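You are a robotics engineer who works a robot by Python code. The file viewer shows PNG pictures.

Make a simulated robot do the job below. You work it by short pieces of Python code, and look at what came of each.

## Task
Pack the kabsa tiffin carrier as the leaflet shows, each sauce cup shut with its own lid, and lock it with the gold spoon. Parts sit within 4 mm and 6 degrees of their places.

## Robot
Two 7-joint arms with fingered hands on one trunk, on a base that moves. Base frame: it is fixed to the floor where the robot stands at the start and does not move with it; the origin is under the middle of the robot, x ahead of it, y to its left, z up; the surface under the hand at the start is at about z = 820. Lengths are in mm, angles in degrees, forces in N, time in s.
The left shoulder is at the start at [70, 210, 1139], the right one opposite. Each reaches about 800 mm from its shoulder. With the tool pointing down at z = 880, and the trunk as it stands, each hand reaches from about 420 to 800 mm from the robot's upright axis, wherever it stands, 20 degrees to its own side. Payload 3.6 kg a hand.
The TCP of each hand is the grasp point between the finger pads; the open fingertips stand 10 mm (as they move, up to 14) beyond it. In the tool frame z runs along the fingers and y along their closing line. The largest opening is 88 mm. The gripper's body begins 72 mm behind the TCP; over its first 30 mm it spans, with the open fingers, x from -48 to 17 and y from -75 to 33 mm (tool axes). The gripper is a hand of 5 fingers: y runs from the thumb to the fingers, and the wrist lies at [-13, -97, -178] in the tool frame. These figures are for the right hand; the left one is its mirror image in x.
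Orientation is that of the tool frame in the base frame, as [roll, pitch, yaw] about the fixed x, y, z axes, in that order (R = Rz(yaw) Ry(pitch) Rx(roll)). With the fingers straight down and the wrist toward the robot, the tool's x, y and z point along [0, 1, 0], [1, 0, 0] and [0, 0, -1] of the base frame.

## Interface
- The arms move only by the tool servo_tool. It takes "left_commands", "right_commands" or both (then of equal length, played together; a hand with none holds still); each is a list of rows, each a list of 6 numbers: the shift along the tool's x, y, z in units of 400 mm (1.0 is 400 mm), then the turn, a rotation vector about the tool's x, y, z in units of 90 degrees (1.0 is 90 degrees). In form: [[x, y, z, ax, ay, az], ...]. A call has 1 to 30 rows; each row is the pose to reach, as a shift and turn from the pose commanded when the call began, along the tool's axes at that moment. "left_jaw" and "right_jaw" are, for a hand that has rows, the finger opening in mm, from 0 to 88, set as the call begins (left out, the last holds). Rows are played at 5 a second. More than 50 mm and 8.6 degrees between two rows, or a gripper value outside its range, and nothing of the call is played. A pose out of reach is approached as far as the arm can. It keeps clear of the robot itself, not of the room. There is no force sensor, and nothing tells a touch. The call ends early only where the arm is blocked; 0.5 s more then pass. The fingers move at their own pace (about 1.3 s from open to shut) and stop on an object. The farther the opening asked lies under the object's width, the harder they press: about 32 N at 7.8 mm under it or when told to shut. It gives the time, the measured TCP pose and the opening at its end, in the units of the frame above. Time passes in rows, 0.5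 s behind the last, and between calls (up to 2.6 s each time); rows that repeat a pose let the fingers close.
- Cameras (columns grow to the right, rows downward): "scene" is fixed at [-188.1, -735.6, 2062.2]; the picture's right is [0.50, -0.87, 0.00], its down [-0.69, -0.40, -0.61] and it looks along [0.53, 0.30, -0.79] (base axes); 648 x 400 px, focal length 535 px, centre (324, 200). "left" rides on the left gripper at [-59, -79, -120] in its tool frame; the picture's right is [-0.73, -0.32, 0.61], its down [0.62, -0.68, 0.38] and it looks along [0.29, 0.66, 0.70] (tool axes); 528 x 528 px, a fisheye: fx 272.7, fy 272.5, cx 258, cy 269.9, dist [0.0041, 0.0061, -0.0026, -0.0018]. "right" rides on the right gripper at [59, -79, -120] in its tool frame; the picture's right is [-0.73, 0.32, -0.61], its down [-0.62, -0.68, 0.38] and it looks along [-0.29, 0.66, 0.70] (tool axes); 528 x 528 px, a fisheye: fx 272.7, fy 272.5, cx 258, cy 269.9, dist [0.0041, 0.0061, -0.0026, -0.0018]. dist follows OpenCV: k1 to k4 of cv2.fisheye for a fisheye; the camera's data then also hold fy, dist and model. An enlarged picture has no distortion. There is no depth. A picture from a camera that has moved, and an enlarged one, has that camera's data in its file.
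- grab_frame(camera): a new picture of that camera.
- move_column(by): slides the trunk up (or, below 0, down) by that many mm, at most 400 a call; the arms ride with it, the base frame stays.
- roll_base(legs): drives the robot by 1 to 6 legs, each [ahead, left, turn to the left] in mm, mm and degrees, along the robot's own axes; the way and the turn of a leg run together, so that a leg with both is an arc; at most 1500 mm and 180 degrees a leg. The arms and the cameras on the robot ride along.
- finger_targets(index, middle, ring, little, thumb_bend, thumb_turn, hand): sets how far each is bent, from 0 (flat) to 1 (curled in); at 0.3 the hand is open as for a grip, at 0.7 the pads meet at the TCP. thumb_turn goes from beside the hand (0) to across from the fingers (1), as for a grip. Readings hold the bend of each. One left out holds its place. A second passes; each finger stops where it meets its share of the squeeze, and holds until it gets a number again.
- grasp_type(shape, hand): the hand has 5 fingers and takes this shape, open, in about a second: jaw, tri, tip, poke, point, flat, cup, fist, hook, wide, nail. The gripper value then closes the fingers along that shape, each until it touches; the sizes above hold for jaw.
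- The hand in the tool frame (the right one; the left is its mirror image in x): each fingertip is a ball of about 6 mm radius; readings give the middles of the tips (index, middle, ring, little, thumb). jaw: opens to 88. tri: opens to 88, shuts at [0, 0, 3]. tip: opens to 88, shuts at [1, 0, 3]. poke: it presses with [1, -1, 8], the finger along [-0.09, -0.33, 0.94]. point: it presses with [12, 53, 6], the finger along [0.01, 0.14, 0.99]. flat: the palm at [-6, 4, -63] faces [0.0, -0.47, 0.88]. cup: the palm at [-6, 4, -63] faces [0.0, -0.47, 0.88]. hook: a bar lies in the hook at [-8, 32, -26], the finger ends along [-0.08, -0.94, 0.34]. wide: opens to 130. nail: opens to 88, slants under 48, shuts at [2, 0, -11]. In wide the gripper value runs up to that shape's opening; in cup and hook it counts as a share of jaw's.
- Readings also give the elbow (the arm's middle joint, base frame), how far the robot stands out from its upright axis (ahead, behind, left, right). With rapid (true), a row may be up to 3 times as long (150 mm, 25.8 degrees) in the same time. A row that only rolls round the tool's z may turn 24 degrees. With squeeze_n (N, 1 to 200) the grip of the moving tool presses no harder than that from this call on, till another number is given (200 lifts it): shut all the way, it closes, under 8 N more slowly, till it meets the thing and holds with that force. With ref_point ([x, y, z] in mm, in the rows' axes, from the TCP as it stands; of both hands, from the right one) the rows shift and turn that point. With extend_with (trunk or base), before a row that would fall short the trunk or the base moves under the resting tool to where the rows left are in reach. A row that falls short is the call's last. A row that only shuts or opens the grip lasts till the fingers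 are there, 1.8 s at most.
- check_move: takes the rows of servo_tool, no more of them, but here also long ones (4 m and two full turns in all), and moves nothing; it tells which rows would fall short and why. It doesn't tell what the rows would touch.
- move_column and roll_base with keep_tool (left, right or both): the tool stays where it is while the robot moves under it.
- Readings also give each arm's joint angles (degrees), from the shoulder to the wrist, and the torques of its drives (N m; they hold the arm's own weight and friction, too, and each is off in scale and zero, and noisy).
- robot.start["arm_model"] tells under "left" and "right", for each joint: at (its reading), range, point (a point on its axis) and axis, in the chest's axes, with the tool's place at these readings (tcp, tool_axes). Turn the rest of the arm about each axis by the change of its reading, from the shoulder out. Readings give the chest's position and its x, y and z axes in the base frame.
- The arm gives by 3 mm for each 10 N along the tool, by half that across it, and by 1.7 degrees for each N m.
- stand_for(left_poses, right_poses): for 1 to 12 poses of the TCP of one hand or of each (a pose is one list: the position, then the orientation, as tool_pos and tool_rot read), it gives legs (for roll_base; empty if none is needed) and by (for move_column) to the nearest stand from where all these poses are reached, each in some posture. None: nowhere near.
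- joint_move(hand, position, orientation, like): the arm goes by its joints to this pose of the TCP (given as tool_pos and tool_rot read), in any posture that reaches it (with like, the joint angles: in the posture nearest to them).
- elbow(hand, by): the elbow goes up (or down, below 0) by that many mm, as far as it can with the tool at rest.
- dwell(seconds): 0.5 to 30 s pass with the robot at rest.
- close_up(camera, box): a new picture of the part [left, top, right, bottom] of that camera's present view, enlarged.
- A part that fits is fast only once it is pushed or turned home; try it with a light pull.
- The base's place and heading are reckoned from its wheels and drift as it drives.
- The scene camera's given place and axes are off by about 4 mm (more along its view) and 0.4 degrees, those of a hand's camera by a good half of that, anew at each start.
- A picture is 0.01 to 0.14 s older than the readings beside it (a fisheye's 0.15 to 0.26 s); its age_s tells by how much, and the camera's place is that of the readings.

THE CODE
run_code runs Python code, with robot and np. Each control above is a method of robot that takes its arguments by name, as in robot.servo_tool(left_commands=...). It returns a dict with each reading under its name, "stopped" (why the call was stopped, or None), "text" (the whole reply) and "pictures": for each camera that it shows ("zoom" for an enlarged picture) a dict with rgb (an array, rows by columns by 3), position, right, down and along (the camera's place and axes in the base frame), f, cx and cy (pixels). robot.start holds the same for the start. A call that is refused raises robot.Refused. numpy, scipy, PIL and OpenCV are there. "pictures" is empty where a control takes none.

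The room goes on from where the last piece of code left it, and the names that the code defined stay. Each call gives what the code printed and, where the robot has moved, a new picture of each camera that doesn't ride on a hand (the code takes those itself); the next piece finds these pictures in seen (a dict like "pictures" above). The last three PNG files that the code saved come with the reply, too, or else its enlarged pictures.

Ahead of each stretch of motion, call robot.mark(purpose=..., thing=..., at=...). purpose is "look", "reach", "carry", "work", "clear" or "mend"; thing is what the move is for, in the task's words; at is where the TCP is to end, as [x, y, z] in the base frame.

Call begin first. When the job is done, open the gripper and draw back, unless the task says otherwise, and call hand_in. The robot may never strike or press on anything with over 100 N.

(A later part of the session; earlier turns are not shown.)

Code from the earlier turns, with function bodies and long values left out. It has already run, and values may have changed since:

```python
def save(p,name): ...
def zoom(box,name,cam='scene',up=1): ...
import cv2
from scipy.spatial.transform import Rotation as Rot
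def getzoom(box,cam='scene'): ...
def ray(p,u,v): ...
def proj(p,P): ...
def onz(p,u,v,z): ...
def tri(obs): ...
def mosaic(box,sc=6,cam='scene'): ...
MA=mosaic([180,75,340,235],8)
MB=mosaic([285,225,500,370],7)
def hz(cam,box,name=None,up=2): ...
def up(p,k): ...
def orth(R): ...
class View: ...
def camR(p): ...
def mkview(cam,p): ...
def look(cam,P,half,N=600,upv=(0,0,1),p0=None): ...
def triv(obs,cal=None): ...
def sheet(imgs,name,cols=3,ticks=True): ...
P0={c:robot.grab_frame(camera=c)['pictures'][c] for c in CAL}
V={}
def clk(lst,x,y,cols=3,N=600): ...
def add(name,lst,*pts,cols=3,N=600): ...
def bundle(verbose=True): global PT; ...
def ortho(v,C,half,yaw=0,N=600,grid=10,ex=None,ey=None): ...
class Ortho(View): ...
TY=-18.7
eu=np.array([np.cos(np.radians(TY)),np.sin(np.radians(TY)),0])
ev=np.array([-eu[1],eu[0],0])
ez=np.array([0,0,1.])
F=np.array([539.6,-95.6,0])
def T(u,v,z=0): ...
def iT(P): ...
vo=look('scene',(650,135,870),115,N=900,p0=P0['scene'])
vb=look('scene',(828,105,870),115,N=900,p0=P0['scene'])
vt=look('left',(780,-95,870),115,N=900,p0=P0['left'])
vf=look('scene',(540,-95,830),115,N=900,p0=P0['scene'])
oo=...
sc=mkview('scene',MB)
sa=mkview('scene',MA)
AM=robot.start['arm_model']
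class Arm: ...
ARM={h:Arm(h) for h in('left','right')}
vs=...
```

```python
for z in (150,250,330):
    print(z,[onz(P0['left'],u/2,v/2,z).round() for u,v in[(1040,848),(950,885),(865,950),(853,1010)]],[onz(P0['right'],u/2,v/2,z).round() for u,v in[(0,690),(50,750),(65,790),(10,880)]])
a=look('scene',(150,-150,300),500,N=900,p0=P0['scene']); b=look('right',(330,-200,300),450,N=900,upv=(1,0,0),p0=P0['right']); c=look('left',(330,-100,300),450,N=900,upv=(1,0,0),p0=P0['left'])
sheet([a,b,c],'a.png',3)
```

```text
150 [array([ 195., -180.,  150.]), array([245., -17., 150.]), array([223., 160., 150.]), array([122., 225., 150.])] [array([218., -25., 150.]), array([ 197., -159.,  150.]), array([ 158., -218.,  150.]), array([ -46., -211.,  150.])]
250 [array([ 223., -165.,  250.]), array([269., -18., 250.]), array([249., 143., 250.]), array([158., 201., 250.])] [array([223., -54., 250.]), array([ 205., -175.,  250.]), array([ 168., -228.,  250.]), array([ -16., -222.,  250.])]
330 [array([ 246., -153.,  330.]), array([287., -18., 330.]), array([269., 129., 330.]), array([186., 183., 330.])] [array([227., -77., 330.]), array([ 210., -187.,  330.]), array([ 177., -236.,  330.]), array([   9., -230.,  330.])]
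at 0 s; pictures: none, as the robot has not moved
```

View /workdir/runs/start0/a.png

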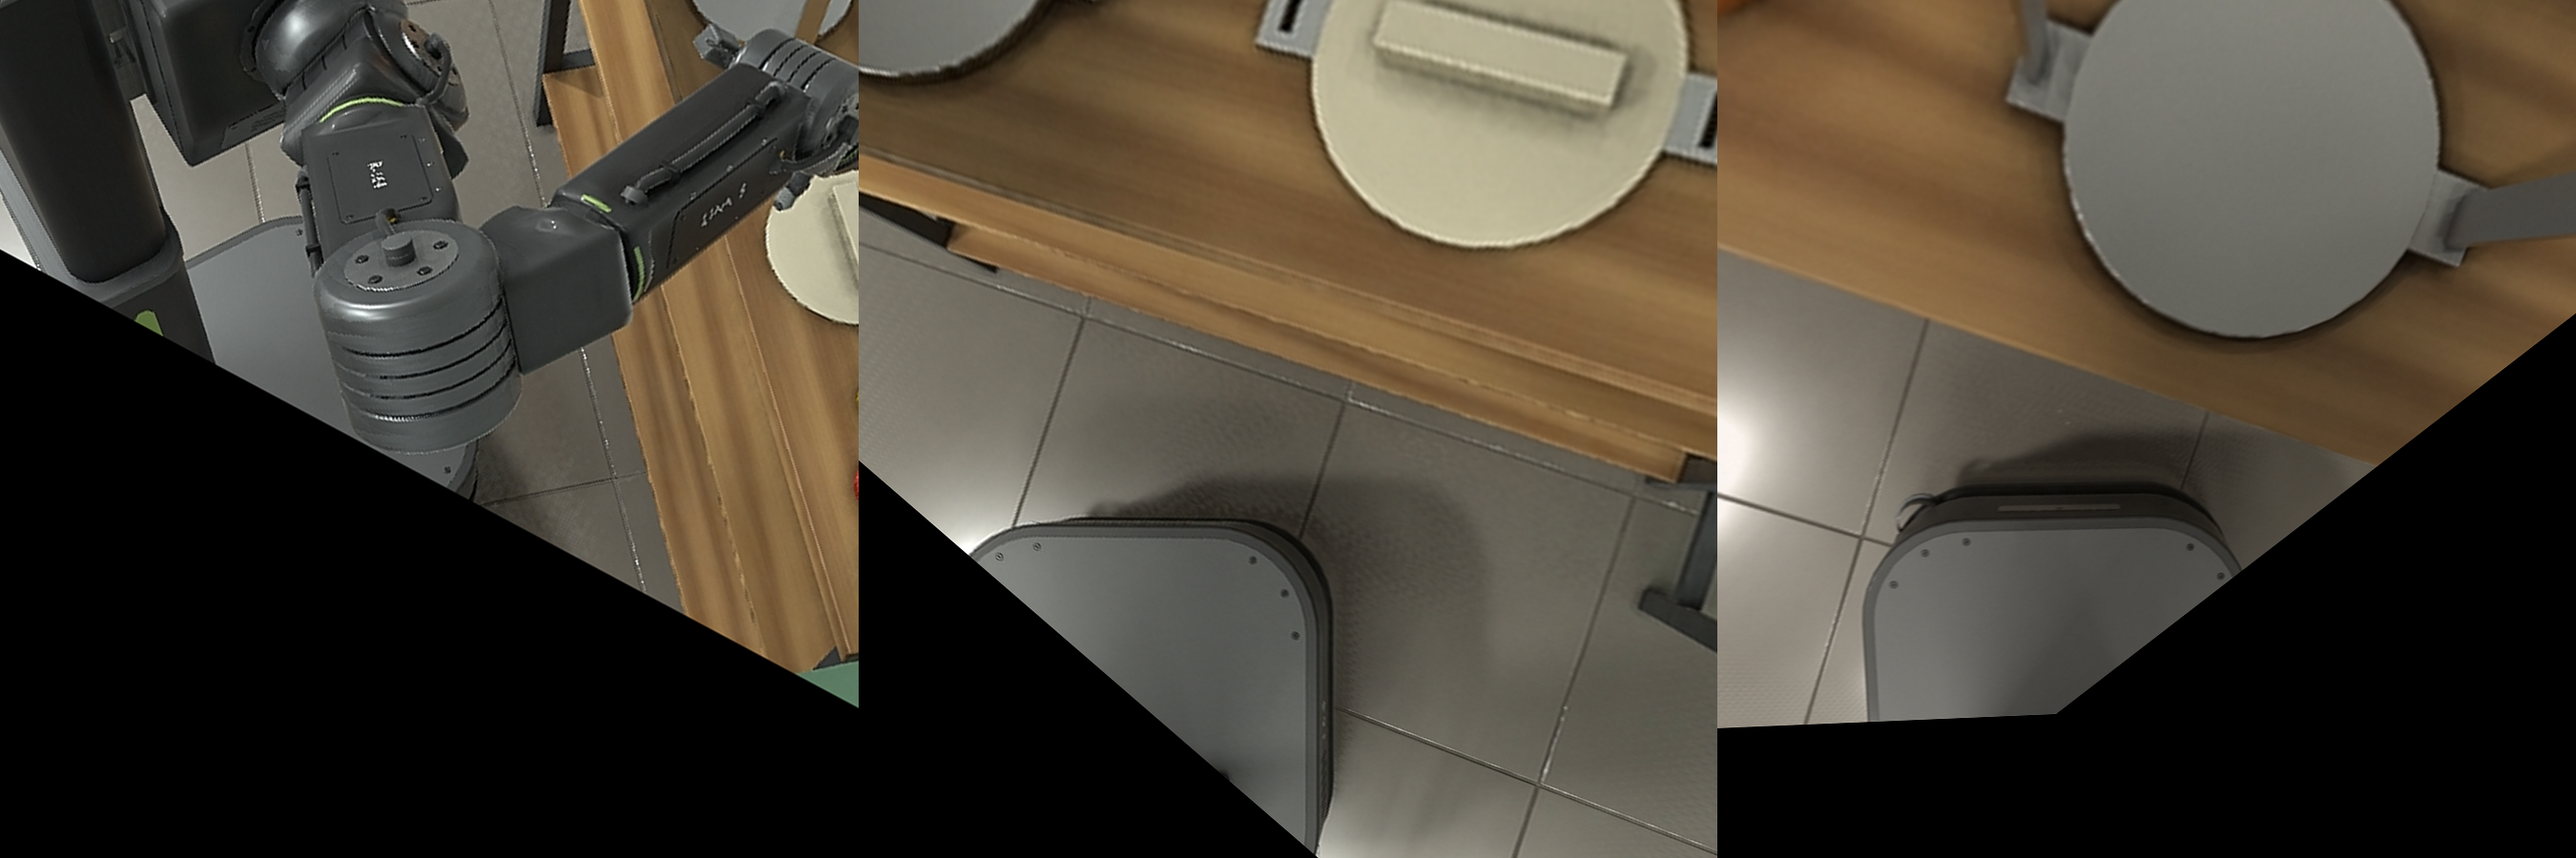

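```python
def rotv(a,th):
    K=np.array([[0,-a[2],a[1]],[a[2],0,-a[0]],[-a[1],a[0],0]]); th=np.asarray(th)[...,None,None]
    return np.eye(3)+np.sin(th)*K+(1-np.cos(th))*(K@K)
def sub1(a,u,v):
    up_=u-(u@a)[...,None]*a; vp=v-(v@a)[...,None]*a
    return np.arctan2(np.cross(up_,vp)@a,(up_*vp).sum(-1))
def dec3(a1,a2,a3,R):
    v=R@a3; u=np.broadcast_to(a3,v.shape); d=a1@a2; c=np.cross(a1,a2)
    al=(d*(u@a2)-(v@a1))/(d*d-1); be=(d*(v@a1)-(u@a2))/(d*d-1)
    g2=(1-al**2-be**2-2*al*be*d)/(c@c); out=[]
    for sg in(1,-1):
        z=al[:,None]*a1+be[:,None]*a2+sg*np.sqrt(np.maximum(g2,0))[:,None]*c
        t2=sub1(a2,u,z); t1=sub1(a1,z,v)
        R3=np.swapaxes(rotv(a1,t1)@rotv(a2,t2),-1,-2)@R
        w=np.cross(a3,a2); w/=np.linalg.norm(w); t3=sub1(a3,np.broadcast_to(w,v.shape),R3@w)
        out.append(np.degrees(np.stack([t1,t2,t3],-1)))
    return out
PS=np.radians(np.arange(0,360,4))
def ikall(h,P,R):
    "all postures (chest frame); returns q (n,7), margin (n), elbow (n,3)"
    A=ARM[h]; S=A.p[1]; W0=A.p[5]; Rd=R@A.R.T; W=P+Rd@(W0-A.tcp); D=np.linalg.norm(W-S)
    if not hasattr(A,'tab'):
        q4=np.linspace(-30,160,800); Wq=rotv(A.a[3],np.radians(q4-A.at[3]))@(W0-A.p[3])+A.p[3]; d=np.linalg.norm(Wq-S,axis=1); k=d.argmax(); A.tab=(d[k:][::-1],q4[k:][::-1])
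    if D>A.tab[0][-1] or D<A.tab[0][0]: return np.zeros((0,7)),np.zeros(0),np.zeros((0,3))
    q4=np.interp(D,*A.tab); R4=rotv(A.a[3],np.radians(q4-A.at[3])); w=R4@(W0-A.p[3])+A.p[3]-S
    n=(W-S)/D; Ra=Rot.align_vectors([n],[w/np.linalg.norm(w)])[0].as_matrix(); R3=rotv(n,PS)@Ra
    Rw=np.swapaxes(R3@R4,-1,-2)@Rd; Q=[]; E=[]
    for s_ in dec3(*A.a[:3],R3):
        for w_ in dec3(*A.a[4:],Rw):
            Q.append(np.c_[s_+A.at[:3],np.full(len(PS),q4),w_+A.at[4:]]); E.append(R3@(A.p[3]-S)+S)
    Q=np.vstack(Q); E=np.vstack(E); mid=A.rng.mean(1); Q=(Q-mid+180)%360-180+mid
    m=np.minimum(Q-A.rng[:,0],A.rng[:,1]-Q).min(1); k=m>0
    return Q[k],m[k],E[k]
def Rz(d): return Rot.from_euler('z',d,degrees=True).as_matrix()
RD=np.array([[0,1,0],[1,0,0],[0,0,-1.]]).T
def ori(head,tilt=0,roll=0,table=True):
    "head: heading of tool y; tilt>0: fingers point along the heading; roll about the horizontal heading"
    return Rz(head+(TY if table else 0))@Rot.from_euler('x',roll,degrees=True).as_matrix()@Rot.from_euler('y',-tilt,degrees=True).as_matrix()@RD
def reach(h,P,R,base):
    u0,v0,hd,zc=base; C=T(u0,v0,zc); Rc=Rz(TY+hd)
    return ikall(h,Rc.T@(P-C),Rc.T@R)
def best(h,P,R,base):
    Q,m,E=reach(h,P,R,base)
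    return (m.max(),Q[m.argmax()]) if len(m) else (-1,None)
q,m,E=ikall('left',ARM['left'].tcp+[0,0,-5],ARM['left'].R); print(len(q),m.max(),q[m.argmax()],ARM['left'].fk(q[m.argmax()])[0],ARM['left'].tab[0][-1],ARM['left'].tab[1][-1])
def rim(c,al,z): return T(c[0]+76*np.cos(np.radians(al)),c[1]+76*np.sin(np.radians(al)),z)
res=[]
for h in('left','right'):
  for g in(0,180):
    for al in(0,25,50,130,155,180,205,230,310,335):
      bb=(-1,None)
      for v0 in range(-200,401,100):
        for hd in(-20,0,20):
          for zc in(1100,1200,1300,1380):
            b=(-420-abs(hd)*2,v0,hd,zc); m1=best(h,rim((227,77),al,862),ori(al+g),b)[0]
            if m1<=bb[0]: continue
            m=min(m1,best(h,rim((0,0),al+180,1025),ori(al+180+g),b)[0],best(h,rim((0,0),al+180,918),ori(al+180+g),b)[0])
            if m>bb[0]: bb=(round(m),b)
      print(h,'reversed' if g==0 else 'standard',al,bb)
```

```text
32 22.45078607586032 [ 131.    18.3 -124.5   96.9   90.   -56.6   77.4] [562.9  42.  -72.2] 600.7912875074404 11.13892365456821
left reversed 0 (14, (-460, 0, -20, 1300))
left reversed 25 (23, (-460, 0, -20, 1300))
left reversed 50 (28, (-460, -100, -20, 1300))
left reversed 130 (6, (-460, -200, -20, 1200))
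left reversed 155 (-1, None)
left reversed 180 (-1, None)
left reversed 205 (-1, None)
left reversed 230 (-1, None)
left reversed 310 (4, (-460, -200, -20, 1100))
left reversed 335 (8, (-460, -100, -20, 1300))
left standard 0 (-1, None)
left standard 25 (-1, None)
left standard 50 (-1, None)
left standard 130 (1, (-460, -100, -20, 1380))
left standard 155 (7, (-460, -200, -20, 1380))
left standard 180 (2, (-460, -200, -20, 1380))
left standard 205 (11, (-460, 0, -20, 1380))
left standard 230 (21, (-460, 0, -20, 1380))
left standard 310 (-1, None)
left standard 335 (-1, None)
right reversed 0 (16, (-460, 300, 20, 1300))
right reversed 25 (27, (-460, 400, 20, 1200))
right reversed 50 (26, (-460, 400, 20, 1100))
right reversed 130 (-1, None)
right reversed 155 (-1, None)
right reversed 180 (-1, None)
right reversed 205 (-1, None)
right reversed 230 (5, (-460, 300, 20, 1200))
right reversed 310 (24, (-460, 200, 20, 1300))
right reversed 335 (19, (-460, 200, 20, 1300))
right standard 0 (-1, None)
right standard 25 (-1, None)
right standard 50 (-1, None)
right standard 130 (13, (-460, 200, 20, 1300))
right standard 155 (8, (-460, 100, 20, 1380))
right standard 180 (2, (-460, 200, 20, 1380))
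right standard 205 (12, (-460, 400, 20, 1300))
right standard 230 (18, (-460, 400, 20, 1300))
right standard 310 (-1, None)
right standard 335 (-1, None)
at 0 s; pictures: none, as the robot has not moved
```

```python
tasks={
 'or_pick':('left',rim((32,266),180,862),ori(0)),'or_hi':('left',rim((0,0),180,1040),ori(0)),'or_lo':('left',rim((0,0),180,868),ori(0)),
 'te_pick':('left',rim((227,77),50,862),ori(50)),'te_up':('left',rim((227,77),50,1060),ori(50)),'te_hi':('left',rim((0,0),230,1070),ori(-130)),'te_lo':('left',rim((0,0),230,918),ori(-130)),
 'bl_pick':('left',rim((210,287),180,862),ori(0)),
 'g_pick':('left',T(114,84,850),ori(-30)),'g_pl':('left',T(-20,34,955),ori(10)),'y_pick':('left',T(110,3,850),ori(-30)),'y_pl':('left',T(-20,-34,955),ori(-30)),
 'r_pick':('right',T(74,-454,850),ori(0)),'r_pl':('right',T(39,0,955),ori(70)),'r_hi':('right',T(39,0,1060),ori(70)),
 'lid':('right',T(-54,-562,832),ori(0)),'lidy':('right',T(-20,-34,965),ori(-15)),'lidg':('right',T(-20,34,965),ori(30)),
 'cov':('right',T(0,-281,835),ori(0)),'cov_hi':('right',T(0,0,1045),ori(0)),
 'h_pick':('right',T(168,-509,870),ori(90)),'h_hi':('right',T(0,0,1085),ori(0)),
 'sp_pick':('right',T(80,-565,840),ori(-90)),'sp_0':('right',T(0,-345,1005),ori(0)),'sp_1':('right',T(0,-135,1005),ori(0))}
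out=[]
for hd in(-20,-10,0,10):
  for u0 in(-420,-450,-480):
    if u0>-415-abs(hd)*2: continue
    for v0 in(-250,-200,-150,-100,-50,0):
      ms={n:max((best(h,P,R,(u0,v0,hd,zc))[0],zc) for zc in(1140,1220,1300)) for n,(h,P,R) in tasks.items()}
      out.append((min(m[0] for m in ms.values()),(u0,v0,hd),ms))
out.sort(key=lambda x:-x[0])
for m,b,ms in out[:8]: print(round(m),b,{n:(round(a),z) for n,(a,z) in ms.items() if a<28})
```

```text
-1 (-480, -250, -20) {'or_hi': (-1, 1300), 'or_lo': (17, 1300), 'te_hi': (23, 1300), 'te_lo': (24, 1300), 'g_pl': (13, 1300), 'y_pl': (16, 1300), 'r_pl': (-1, 1300), 'r_hi': (-1, 1300), 'lidy': (-1, 1300), 'lidg': (-1, 1300), 'cov': (22, 1300), 'cov_hi': (-1, 1300), 'h_pick': (-1, 1300), 'h_hi': (-1, 1300), 'sp_pick': (7, 1220), 'sp_1': (1, 1140)}
-1 (-480, -200, -20) {'or_hi': (-1, 1300), 'or_lo': (15, 1300), 'te_hi': (26, 1300), 'te_lo': (26, 1300), 'g_pl': (10, 1300), 'y_pl': (13, 1300), 'r_pl': (-1, 1300), 'r_hi': (-1, 1300), 'lidy': (-1, 1300), 'lidg': (-1, 1300), 'cov': (27, 1300), 'cov_hi': (-1, 1300), 'h_pick': (-1, 1300), 'h_hi': (-1, 1300), 'sp_pick': (10, 1220), 'sp_1': (9, 1140)}
-1 (-480, -150, -20) {'or_hi': (-1, 1300), 'or_lo': (14, 1300), 'te_up': (24, 1140), 'te_hi': (21, 1300), 'g_pl': (9, 1300), 'y_pl': (12, 1300), 'r_pl': (-1, 1300), 'r_hi': (-1, 1300), 'lidy': (-1, 1300), 'lidg': (-1, 1300), 'cov_hi': (-1, 1300), 'h_pick': (-1, 1300), 'h_hi': (-1, 1300), 'sp_pick': (12, 1220), 'sp_0': (28, 1300), 'sp_1': (16, 1140)}
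-1 (-480, -100, -20) {'or_hi': (-1, 1300), 'or_lo': (15, 1300), 'te_pick': (24, 1220), 'te_up': (20, 1140), 'te_hi': (23, 1300), 'g_pl': (5, 1300), 'y_pl': (13, 1300), 'r_pl': (7, 1140), 'r_hi': (7, 1220), 'lidy': (3, 1140), 'lidg': (6, 1220), 'cov_hi': (3, 1140), 'h_pick': (-1, 1300), 'h_hi': (3, 1140), 'sp_pick': (11, 1140), 'sp_1': (23, 1140)}
-1 (-480, -50, -20) {'or_pick': (27, 1300), 'or_hi': (-1, 1300), 'or_lo': (13, 1300), 'te_pick': (22, 1220), 'te_up': (16, 1140), 'te_hi': (27, 1300), 'g_pl': (4, 1220), 'y_pl': (16, 1300), 'r_pl': (16, 1140), 'r_hi': (16, 1220), 'lidy': (10, 1140), 'lidg': (15, 1140), 'cov_hi': (11, 1140), 'h_pick': (-1, 1300), 'h_hi': (12, 1140), 'sp_pick': (-1, 1300)}
-1 (-480, 0, -20) {'or_pick': (23, 1300), 'or_hi': (2, 1300), 'or_lo': (11, 1300), 'te_pick': (20, 1220), 'te_up': (14, 1140), 'g_pl': (6, 1140), 'y_pl': (20, 1300), 'r_pl': (24, 1140), 'r_hi': (24, 1220), 'lidy': (17, 1140), 'lidg': (23, 1300), 'cov_hi': (19, 1140), 'h_pick': (-1, 1300), 'h_hi': (19, 1140), 'sp_pick': (-1, 1300)}
-1 (-450, -250, -10) {'or_hi': (-1, 1300), 'or_lo': (16, 1300), 'te_up': (25, 1300), 'te_hi': (22, 1300), 'te_lo': (25, 1300), 'g_pl': (12, 1300), 'y_pl': (15, 1300), 'r_pl': (-1, 1300), 'r_hi': (-1, 1300), 'lidy': (-1, 1300), 'lidg': (-1, 1300), 'cov': (21, 1300), 'cov_hi': (-1, 1300), 'h_pick': (-1, 1300), 'h_hi': (-1, 1300), 'sp_pick': (11, 1300), 'sp_0': (23, 1140), 'sp_1': (10, 1140)}
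-1 (-450, -200, -10) {'or_hi': (-1, 1300), 'or_lo': (15, 1300), 'te_up': (20, 1140), 'te_hi': (17, 1220), 'te_lo': (27, 1300), 'g_pl': (10, 1300), 'y_pl': (13, 1300), 'r_pl': (7, 1140), 'r_hi': (7, 1220), 'lidy': (-1, 1300), 'lidg': (-1, 1300), 'cov': (22, 1300), 'cov_hi': (-1, 1300), 'h_pick': (-1, 1300), 'h_hi': (-1, 1300), 'sp_pick': (13, 1300), 'sp_0': (20, 1300), 'sp_1': (17, 1140)}
at 0 s; pictures: none, as the robot has not moved
```

```python
bases=[(-542,-82,18.7),(-542,-82,0),(-540,-82,-20),(-510,-82,-20),(-500,-50,-20),(-500,-130,-30),(-480,-80,0),(-480,-150,0),(-540,-150,0),(-500,-200,10),(-500,-250,18.7)]
print(' '*8,bases)
for n,(h,P,R) in tasks.items():
    row=[]
    for b in bases:
        m,z=max((best(h,P,R,b+(zc,))[0],zc) for zc in(980,1060,1140,1220,1300,1380)); row.append('%3d@%4d'%(m,z) if m>0 else '   --   ')
    print('%-8s'%n,' '.join(row))
```

```text
[(-542, -82, 18.7), (-542, -82, 0), (-540, -82, -20), (-510, -82, -20), (-500, -50, -20), (-500, -130, -30), (-480, -80, 0), (-480, -150, 0), (-540, -150, 0), (-500, -200, 10), (-500, -250, 18.7)]
or_pick   52@1380  56@1380  55@1380  50@1380  45@1380  36@1380  52@1380  60@1380  64@1380  61@1380  56@1300
or_hi     28@1140  20@1060  10@1060   7@ 980   6@1060   6@ 980  14@1060  11@1380  19@1380  21@1380  27@1380
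or_lo     29@1380  24@1380  24@1380  25@1380  23@1380  29@1380  23@1380  26@1380  28@1380  31@1380  40@1380
te_pick     --       --       --     25@1140  20@1140  34@1220    --       --       --       --       --   
te_up       --       --       --     24@1380  22@1380  33@1380    --       --       --       --       --   
te_hi       --     19@1380  24@1380  27@1380  30@1380  27@1300  26@1380  23@1380  17@1380  15@1380   8@1380
te_lo       --     20@1300  31@1380  33@1380  35@1380  36@1380  28@1380  26@1380  19@1300  17@1300   9@1300
bl_pick     --     47@1220  55@1300  62@1300  58@1300  54@1300  54@1300  50@1220  42@1140  34@1060    --   
g_pick    23@1060  48@1220  58@1300  59@1380  63@1380  66@1380  53@1300  54@1300  49@1220  47@1220  38@1140
g_pl      26@1380  21@1380  16@1380  12@ 980  10@ 980  14@1380  16@1060  18@1380  25@1380  27@1380  34@1380
y_pick    15@1060  45@1220  54@1300  60@1380  57@1380  66@1380  48@1300  52@1300  47@1220  47@1220  40@1140
y_pl      32@1220  40@1380  36@1380  30@1380  30@1380  22@1380  34@1380  36@1380  44@1380  45@1380  48@1380
r_pick    63@1300  53@1300  42@1140  47@1220  48@1220  36@1060  55@1300  56@1380  51@1300  52@1380  46@1380
r_pl      51@1380  33@1140    --      4@1140  12@1140    --     39@1220  28@1140  21@1140  32@1140  36@1140
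r_hi      44@1380  33@1300    --      4@1220  12@1220    --     39@1300  28@1220  21@1220  32@1300  36@1300
lid       59@1300  66@1300  51@1220  58@1300  55@1300  53@1300  62@1380  66@1380  62@1380  58@1380  51@1380
lidy      11@1380  19@1060   4@1060   5@1060  11@ 980    --     20@1060  11@ 980  11@1060  11@1140  11@1060
lidg      30@1380  28@1140   4@1140   7@1140  13@1140    --     28@1060  19@1060  18@1220  21@1140  21@1140
cov       43@1380  46@1380  37@1300  39@1300  41@1300  28@ 980  39@1380  32@1380  40@1380  29@1380  27@1380
cov_hi    16@1140  21@1220   1@1220   4@1220  10@1140    --     22@1140  13@1140  12@1300  13@1140  14@1300
h_pick      --       --       --       --       --       --       --       --       --       --      6@1140
h_hi      16@1380  22@1220   1@1300   4@1220  10@1140    --     22@1140  13@1140  12@1300  14@1220  14@1220
sp_pick   37@1220  24@1140    --       --       --       --     24@1300  16@1300  19@1220  25@1380  21@1380
sp_0      32@1380  37@1380  39@1380  37@1380  38@1380  34@1380  30@1380  25@1380  30@1380  21@1380  14@1380
sp_1      17@1380  23@1380  22@1140  23@1060  28@1060   8@1140  20@1140  23@1060  23@1140  18@1140  17@1060
at 0 s; pictures: none, as the robot has not moved
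```

```python
for n in('or_pick','or_hi','or_lo'):
    h,P,R=tasks[n]; print(n,[(zc,round(best(h,P,R,(-542,-82,18.7,zc))[0])) for zc in range(1060,1401,40)])
ST=dict(robot.start)
def upd(r):
    ST.update({k:v for k,v in r.items() if k not in('pictures',)}); return r
def pose(h): return np.array(ST[h+'_tool_pos'],float),Rot.from_euler('xyz',ST[h+'_tool_rot'],degrees=True).as_matrix()
def mkpath(P0_,R0_,wps,v=40,w=7,blend=40,ease=2.0,vend=None):
    "wps: [(P,R)] -> list of (P,R) at 5 Hz; corners rounded, eased"
    Ps=[np.array(P0_,float)]+[np.array(p,float) for p,_ in wps]; Rs=[R0_]
    for _,r in wps: Rs.append(Rs[-1] if r is None else r)
    L=[max(np.linalg.norm(Ps[i+1]-Ps[i])/v,np.degrees(Rot.from_matrix(Rs[i+1]@Rs[i].T).magnitude())/w,1e-3) for i in range(len(wps))]
    cum=np.r_[0,np.cumsum(L)]
    def at(s):
        i=min(max(np.searchsorted(cum,s)-1,0),len(L)-1); f=np.clip((s-cum[i])/L[i],0,1)
        return Ps[i]+f*(Ps[i+1]-Ps[i]),Rot.from_rotvec(f*Rot.from_matrix(Rs[i+1]@Rs[i].T).as_rotvec()).as_matrix()@Rs[i]
    def sm(s):
        p,r=at(s)
        for k in range(1,len(L)):
            b=blend[k-1] if hasattr(blend,'__len__') else blend
            d0=np.linalg.norm(Ps[k]-Ps[k-1])+1e-9; d1=np.linalg.norm(Ps[k+1]-Ps[k])+1e-9
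            a0=min(b/d0,0.5)*L[k-1]; a1=min(b/d1,0.5)*L[k]
            if cum[k]-a0<s<cum[k]+a1:
                t=(s-cum[k]+a0)/(a0+a1); A=at(cum[k]-a0)[0]; B=at(cum[k]+a1)[0]
                p=(1-t)**2*A+2*t*(1-t)*Ps[k]+t*t*B
        return p,r
    n=max(int(np.ceil(cum[-1]+ease)),2); tt=(np.arange(n)+0.5)
    sp=np.minimum(1,np.minimum(tt/max(ease,1e-6),(n-tt)/max(ease,1e-6))); s=np.cumsum(sp)/sp.sum()*cum[-1]
    return [sm(x) for x in s]
def torows(P0_,R0_,path):
    return [list(map(float,np.r_[R0_.T@(p-P0_)/400,np.degrees(Rot.from_matrix(R0_.T@r).as_rotvec())/90])) for p,r in path]
def show(h):
    P,R=pose(h); print(h,'T',iT(P),'rot',ST[h+'_tool_rot'],'gap',ST[h+'_finger_gap'],'q',ST[h+'_joint angles'],'t',ST['time'],'stopped',ST['stopped'])
def go(h,wps,jaw=None,check=False,hold=0,extra={},**kw):
    P,R=pose(h); path=mkpath(P,R,wps,**kw); path+= [path[-1]]*hold
    if check:
        rows=torows(P,R,path)
        if len(rows)>30: rows=[rows[int(round(i))] for i in np.linspace(0,len(rows)-1,30)]
        r=robot.check_move(**{h+'_commands':rows}); print(len(path),'rows:',r['text']); return
    while path:
        part,path=path[:30],path[30:]; a={h+'_commands':torows(P,R,part)}; a.update(extra)
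        if jaw is not None: a[h+'_jaw']=jaw; jaw=None
        r=upd(robot.servo_tool(**a)); P,R=part[-1]
        err=np.linalg.norm(pose(h)[0]-P)
        if r['stopped'] or err>6: print('!!',err,r['text'][:600]); break
    show(h); return r
# tier model
def rect(cx,cy,hx,hy,z=0): return np.array([[cx+hx,cy+hy,z],[cx-hx,cy+hy,z],[cx-hx,cy-hy,z],[cx+hx,cy-hy,z],[cx+hx,cy+hy,z]],float)
def circ(r,z,cx=0,cy=0,n=73): a=np.linspace(0,2*np.pi,n); return np.c_[cx+r*np.cos(a),cy+r*np.sin(a),np.full(n,z)]
SP=91.35
TIER=[rect(0,SP,8.75,3),rect(0,-SP,11.75,3),np.array([[17,75,0],[17,102.3,0],[-17,102.3,0],[-17,75,0.]]),np.array([[17,-75,0],[17,-102.3,0],[-17,-102.3,0],[-17,-75,0.]]),circ(77,3),circ(74.5,3),circ(77,-45)]
def draw(v,model,P=np.zeros(3),R=np.eye(3),col=(255,0,255),im=None):
    im=(v.img if im is None else im).copy()
    for L in model:
        uv=v.proj(L@R.T+P); uv=np.clip(uv,-5000,5000)
        cv2.polylines(im,[np.round(uv*16).astype('int32')],False,col,1,cv2.LINE_AA,4)
    return im
Po=T(31.9,265.9,867.6); Ro=Rz(TY-3.5)
vs=[look('scene',Po,110,N=900,p0=P0['scene']),look('right',Po,110,N=900,p0=P0['right']),look('left',Po,110,N=900,p0=P0['left']),look('scene',Po+Ro@[0,SP,0],40,N=900,p0=P0['scene'])]
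sheet([draw(v,TIER,Po,Ro) for v in vs],'a.png',2)
```

```text
or_pick [(1060, 34), (1100, 34), (1140, 37), (1180, 39), (1220, 42), (1260, 45), (1300, 47), (1340, 52), (1380, 52)]
or_hi [(1060, 28), (1100, 28), (1140, 29), (1180, 28), (1220, 27), (1260, 26), (1300, 24), (1340, 24), (1380, 24)]
or_lo [(1060, 26), (1100, 26), (1140, 24), (1180, 23), (1220, 24), (1260, 24), (1300, 25), (1340, 27), (1380, 29)]
at 0 s; pictures: a.png
```

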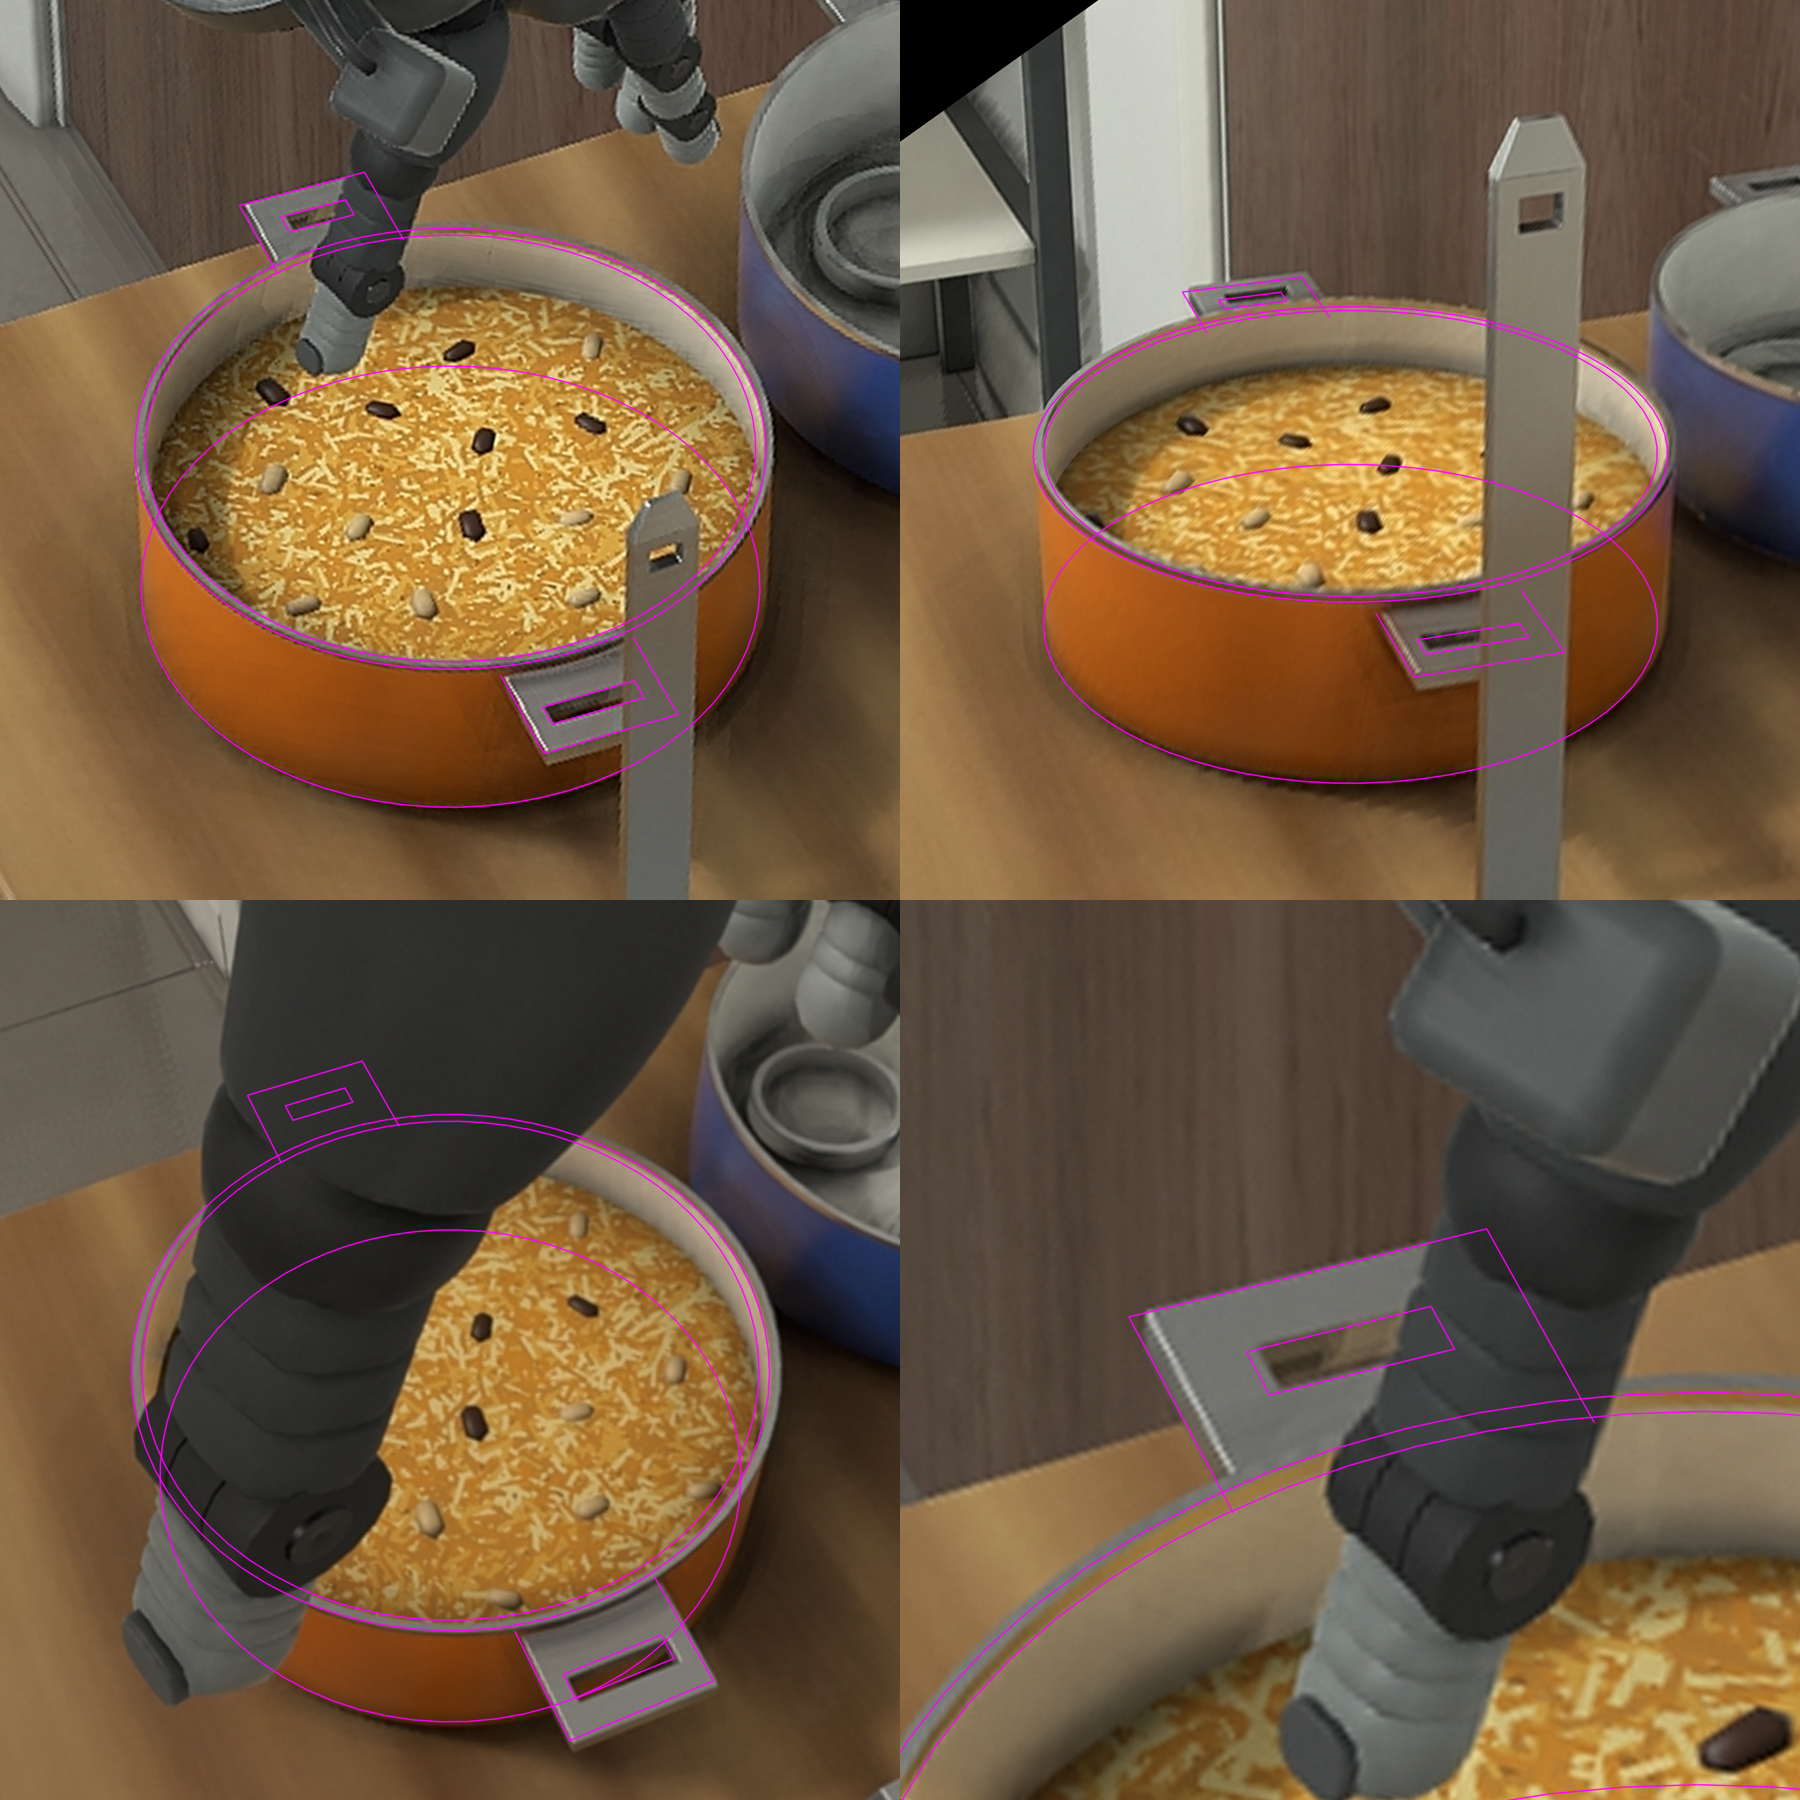

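```python
TIER=[rect(0,SP,8.75,3),rect(0,-SP,11.75,3),np.array([[17,76,0],[17,102.3,0],[-17,102.3,0],[-17,76,0.]]),np.array([[17,-76,0],[17,-102.3,0],[-17,-102.3,0],[-17,-76,0.]]),circ(77.7,4),circ(75.2,4),circ(77.7,-45)]
Po=T(32.8,265.9,867.6); Ro=Rz(TY-4)
G=Po+Ro@[-76.4,0,4-8]
Rg=ori(-4)
wps=[(G+[0,0,110],Rg),(G+[0,0,42],Rg)]
go('left',wps,check=True)
robot.mark(purpose='reach',thing='rice tier',at=[float(x) for x in G])
r=go('left',wps,jaw=26)
print(r['text'])
def frames(cams=('scene','left','right')):
    global P0
    P0={c:robot.grab_frame(camera=c)['pictures'][c] for c in cams}
def lk(c,P,half,N=600,**k): 
    try: return look(c,P,half,N=N,p0=P0[c],**k)
    except Exception as e: print('look failed',c,e); return np.zeros((N,N,3),'uint8')
frames(); P,R=pose('left')
vs=[lk('right',P+[0,0,15],60,900),lk('scene',P+[0,0,15],60,900),lk('left',P+[0,0,0],60,900),lk('left',Po,130,900)]
sheet(vs,'a.png',2)
```

```text
8 rows: every row is in reach
left fingertips at the last pose, as now bent (base frame): [[627.0, 152.0, 904.0], [633.0, 165.0, 903.0], [639.0, 178.0, 906.0], [642.0, 191.0, 922.0], [538.0, 195.0, 905.0]]
left T [-45.8 271.6 905.7] rot [-179.9, 0.0, 67.2] gap 24.2 q [93.0, 49.2, -104.0, 99.4, 67.8, -46.5, 37.9] t 2.8 stopped None
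time: 2.8
left_tool_pos: [583.3, 176.3, 905.7]
left_tool_rot: [-179.9, 0.0, 67.2]
left_finger_gap: 24.2
left_shape: jaw
left_bend: [0.58, 0.58, 0.58, 0.58, 0.6, 1.0]
left_fingertips: [[-4.8, 19.1, 2.6], [9.3, 18.9, 2.8], [22.0, 19.8, -0.1], [35.7, 22.2, -9.4], [0.2, -17.5, 3.2]]
left_joint angles: [93.0, 49.2, -104.0, 99.4, 67.8, -46.5, 37.9]
left_joint torques: [16.77, 0.35, 8.64, 0.25, -0.08, 0.43, -0.06]
left_elbow: [291.5, 423.3, 1143.3]
right_tool_pos: [349.7, -379.7, 1068.3]
right_tool_rot: [-180.0, -0.1, 90.0]
right_finger_gap: 87.5
right_shape: jaw
right_bend: [0.3, 0.3, 0.3, 0.3, 0.3, 0.97]
right_fingertips: [[4.8, 49.7, 2.1], [-9.2, 50.1, 2.6], [-23.5, 50.8, 0.5], [-35.2, 48.5, -15.4], [0.7, -49.8, 0.9]]
right_joint angles: [35.9, 134.2, -33.8, 135.9, 107.8, -37.8, 23.5]
right_joint torques: [1.36, 6.36, 4.62, -3.37, -0.08, 0.44, -0.02]
right_elbow: [-30.0, -441.8, 1318.4]
left joints allow a turn about the tool's z of: [90.0, -110.0]
trunk travel left (down, up): [-675.0, 265.0]
robot x, y, heading: [0.8, -2.5, -0.1]
stands out: [639.0, 267.0, 495.0, 515.0]
chest position: [2.9, -0.6, 1139.9]
chest axes: [[1.0, 0.0, -0.0018], [0.0, 1.0, 0.0004], [0.0018, -0.0004, 1.0]]
at 3 s; pictures: scene, a.png
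```

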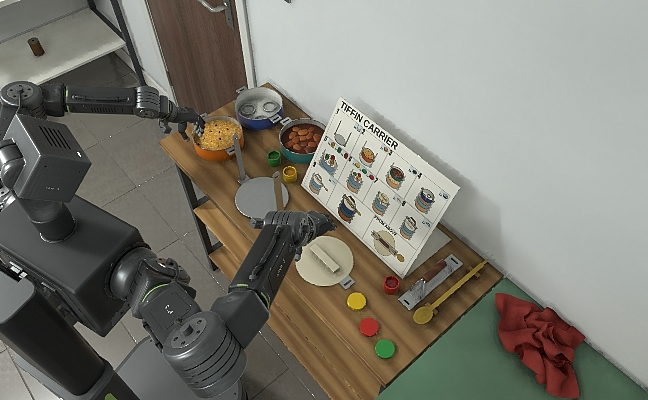

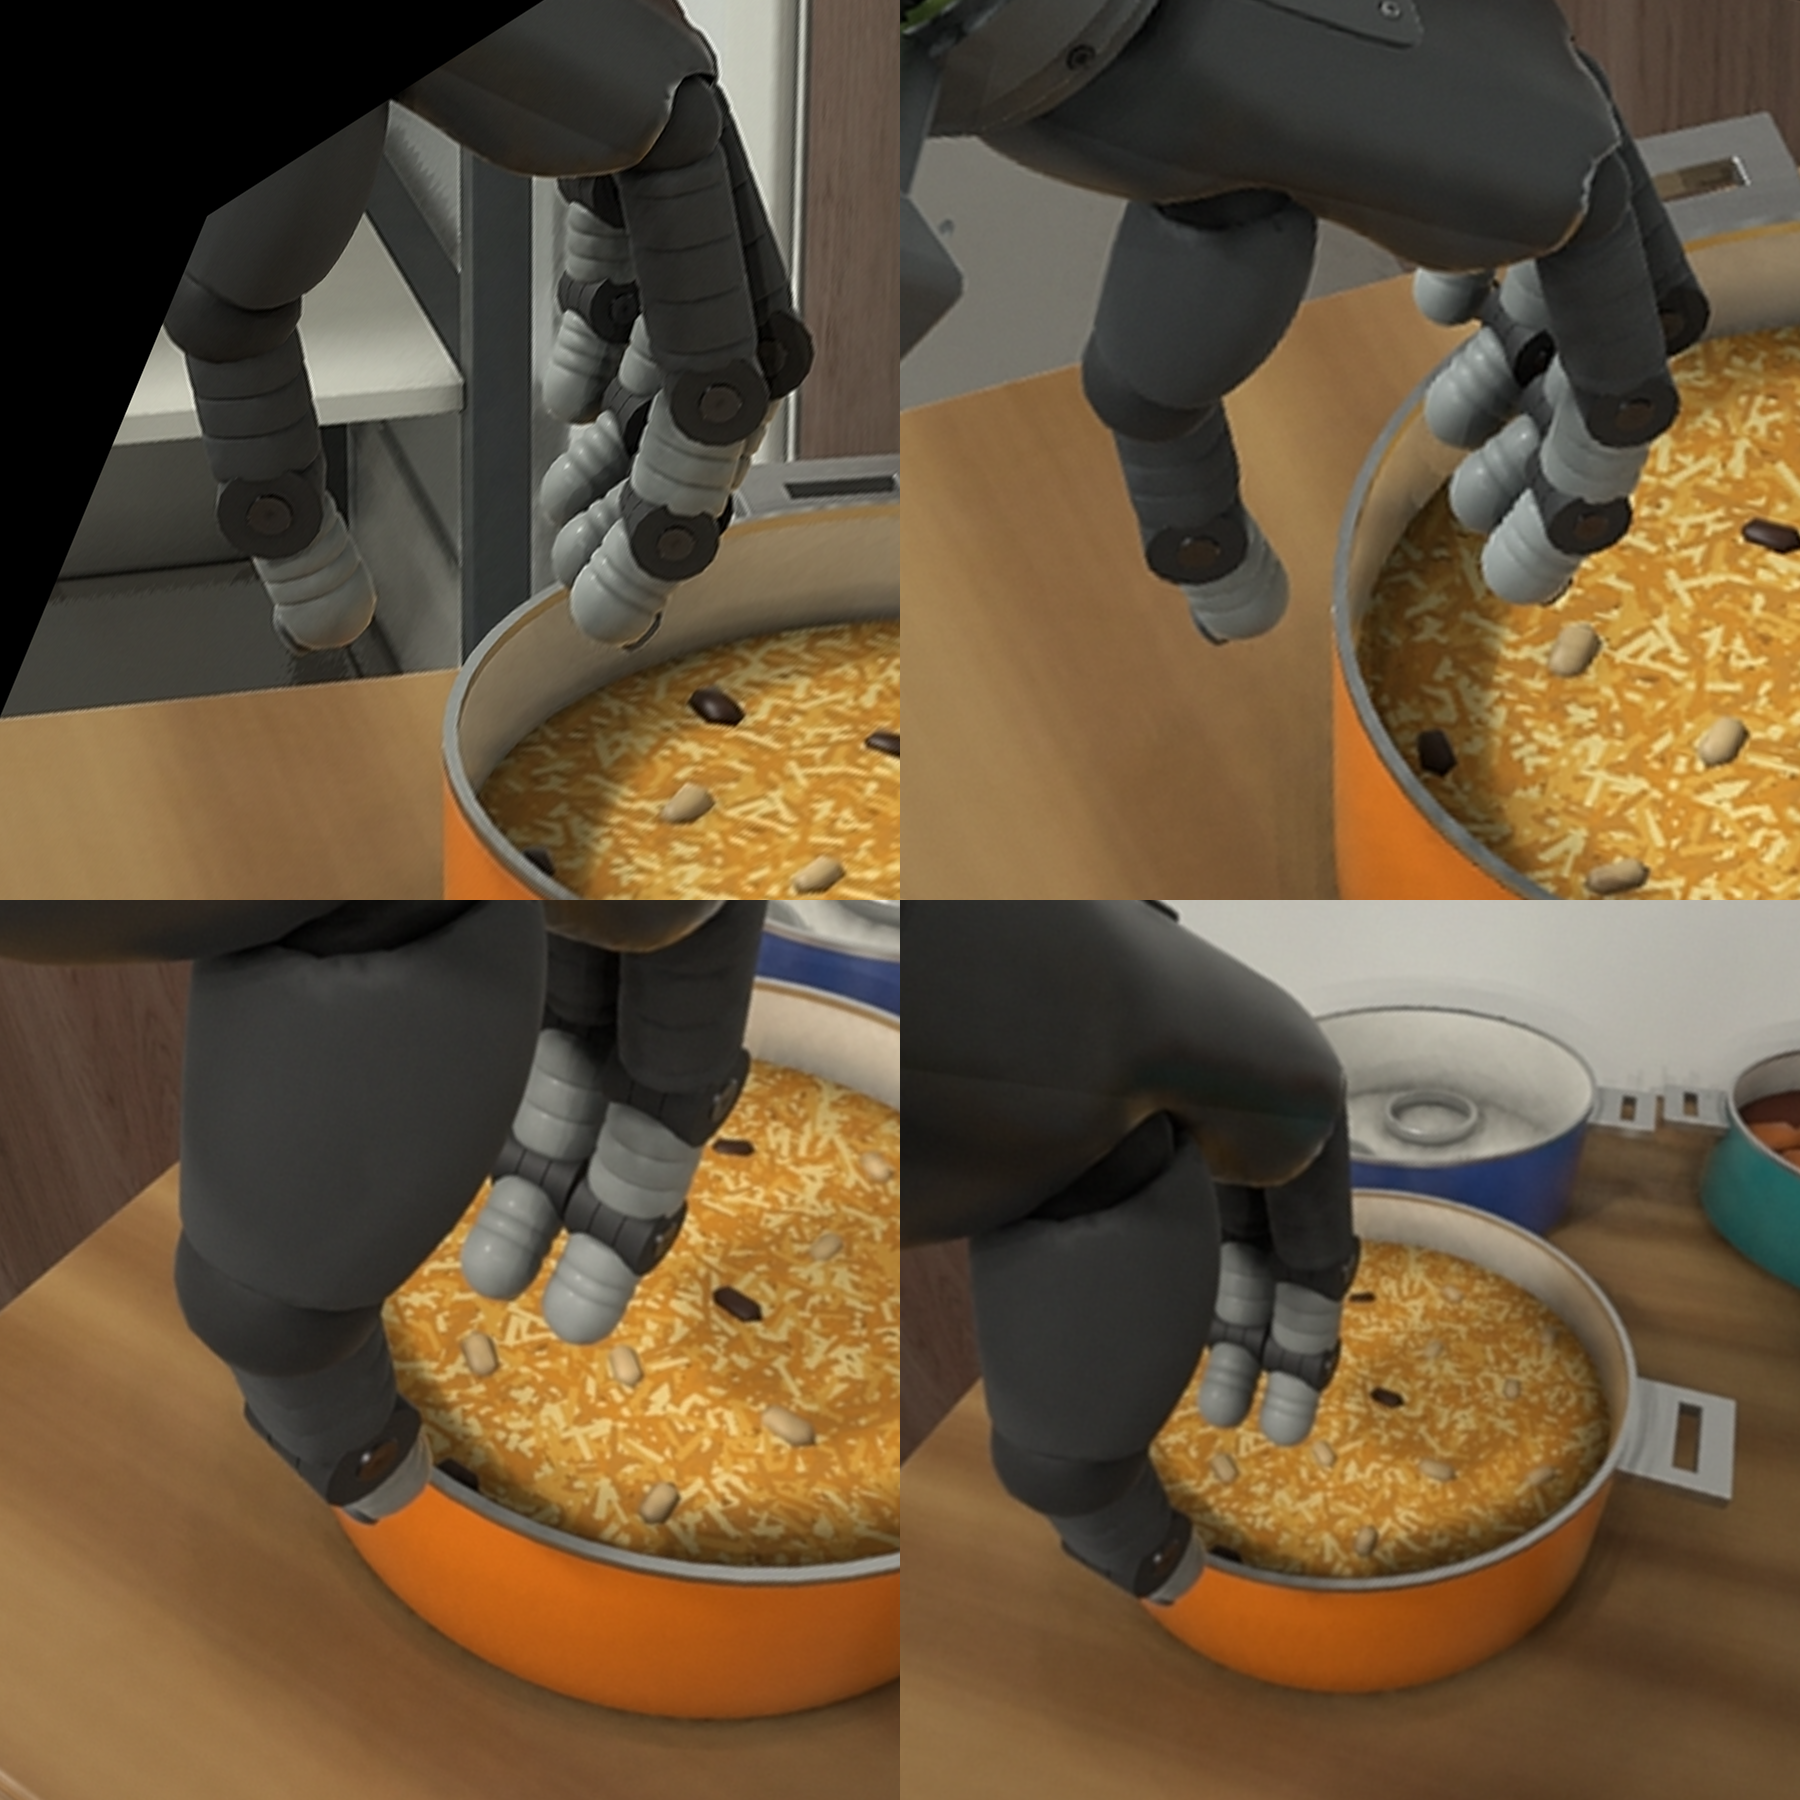

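```python
P,R=pose('left')
o1=ortho(vs[0],P+[0,0,15],45,N=900,ex=-R[:,2],ey=-R[:,1]); o2=ortho(vs[1],P+[0,0,15],45,N=900,ex=-R[:,2],ey=-R[:,1])
Ps=np.array(robot.start['left_tool_pos']); Rs=Rot.from_euler('xyz',robot.start['left_tool_rot'],degrees=True).as_matrix()
o3=ortho(sa,Ps+[0,0,15]-30*Rs[:,1],45,N=900,ex=-Rs[:,2],ey=-Rs[:,1])
tips=np.array(ST['left_fingertips'])@R.T+P
def dots(v,pts,im=None,col=(255,0,0),r=3):
    im=(v.img if im is None else im).copy()
    for u in np.atleast_2d(v.proj(np.array(pts))): cv2.circle(im,(int(round(u[0]*16)),int(round(u[1]*16))),int(r*16),col,1,cv2.LINE_AA,4)
    return im
# did the right camera really move?
vv=lk('right',(568,-8,1010),40); old=V['nt','right']
print(P0['right']['position'],old.pos0)
sheet([dots(o1,tips),dots(o2,tips),dots(o3,np.array(robot.start['left_fingertips'])@Rs.T+Ps),dots(vv,[PT['nt_near'],PT['nt_far']])],'a.png',2)
```

```text
[ 270.7 -320.8 1189.1] [ 270.9 -321.6 1189.2]
at 3 s; pictures: a.png
```

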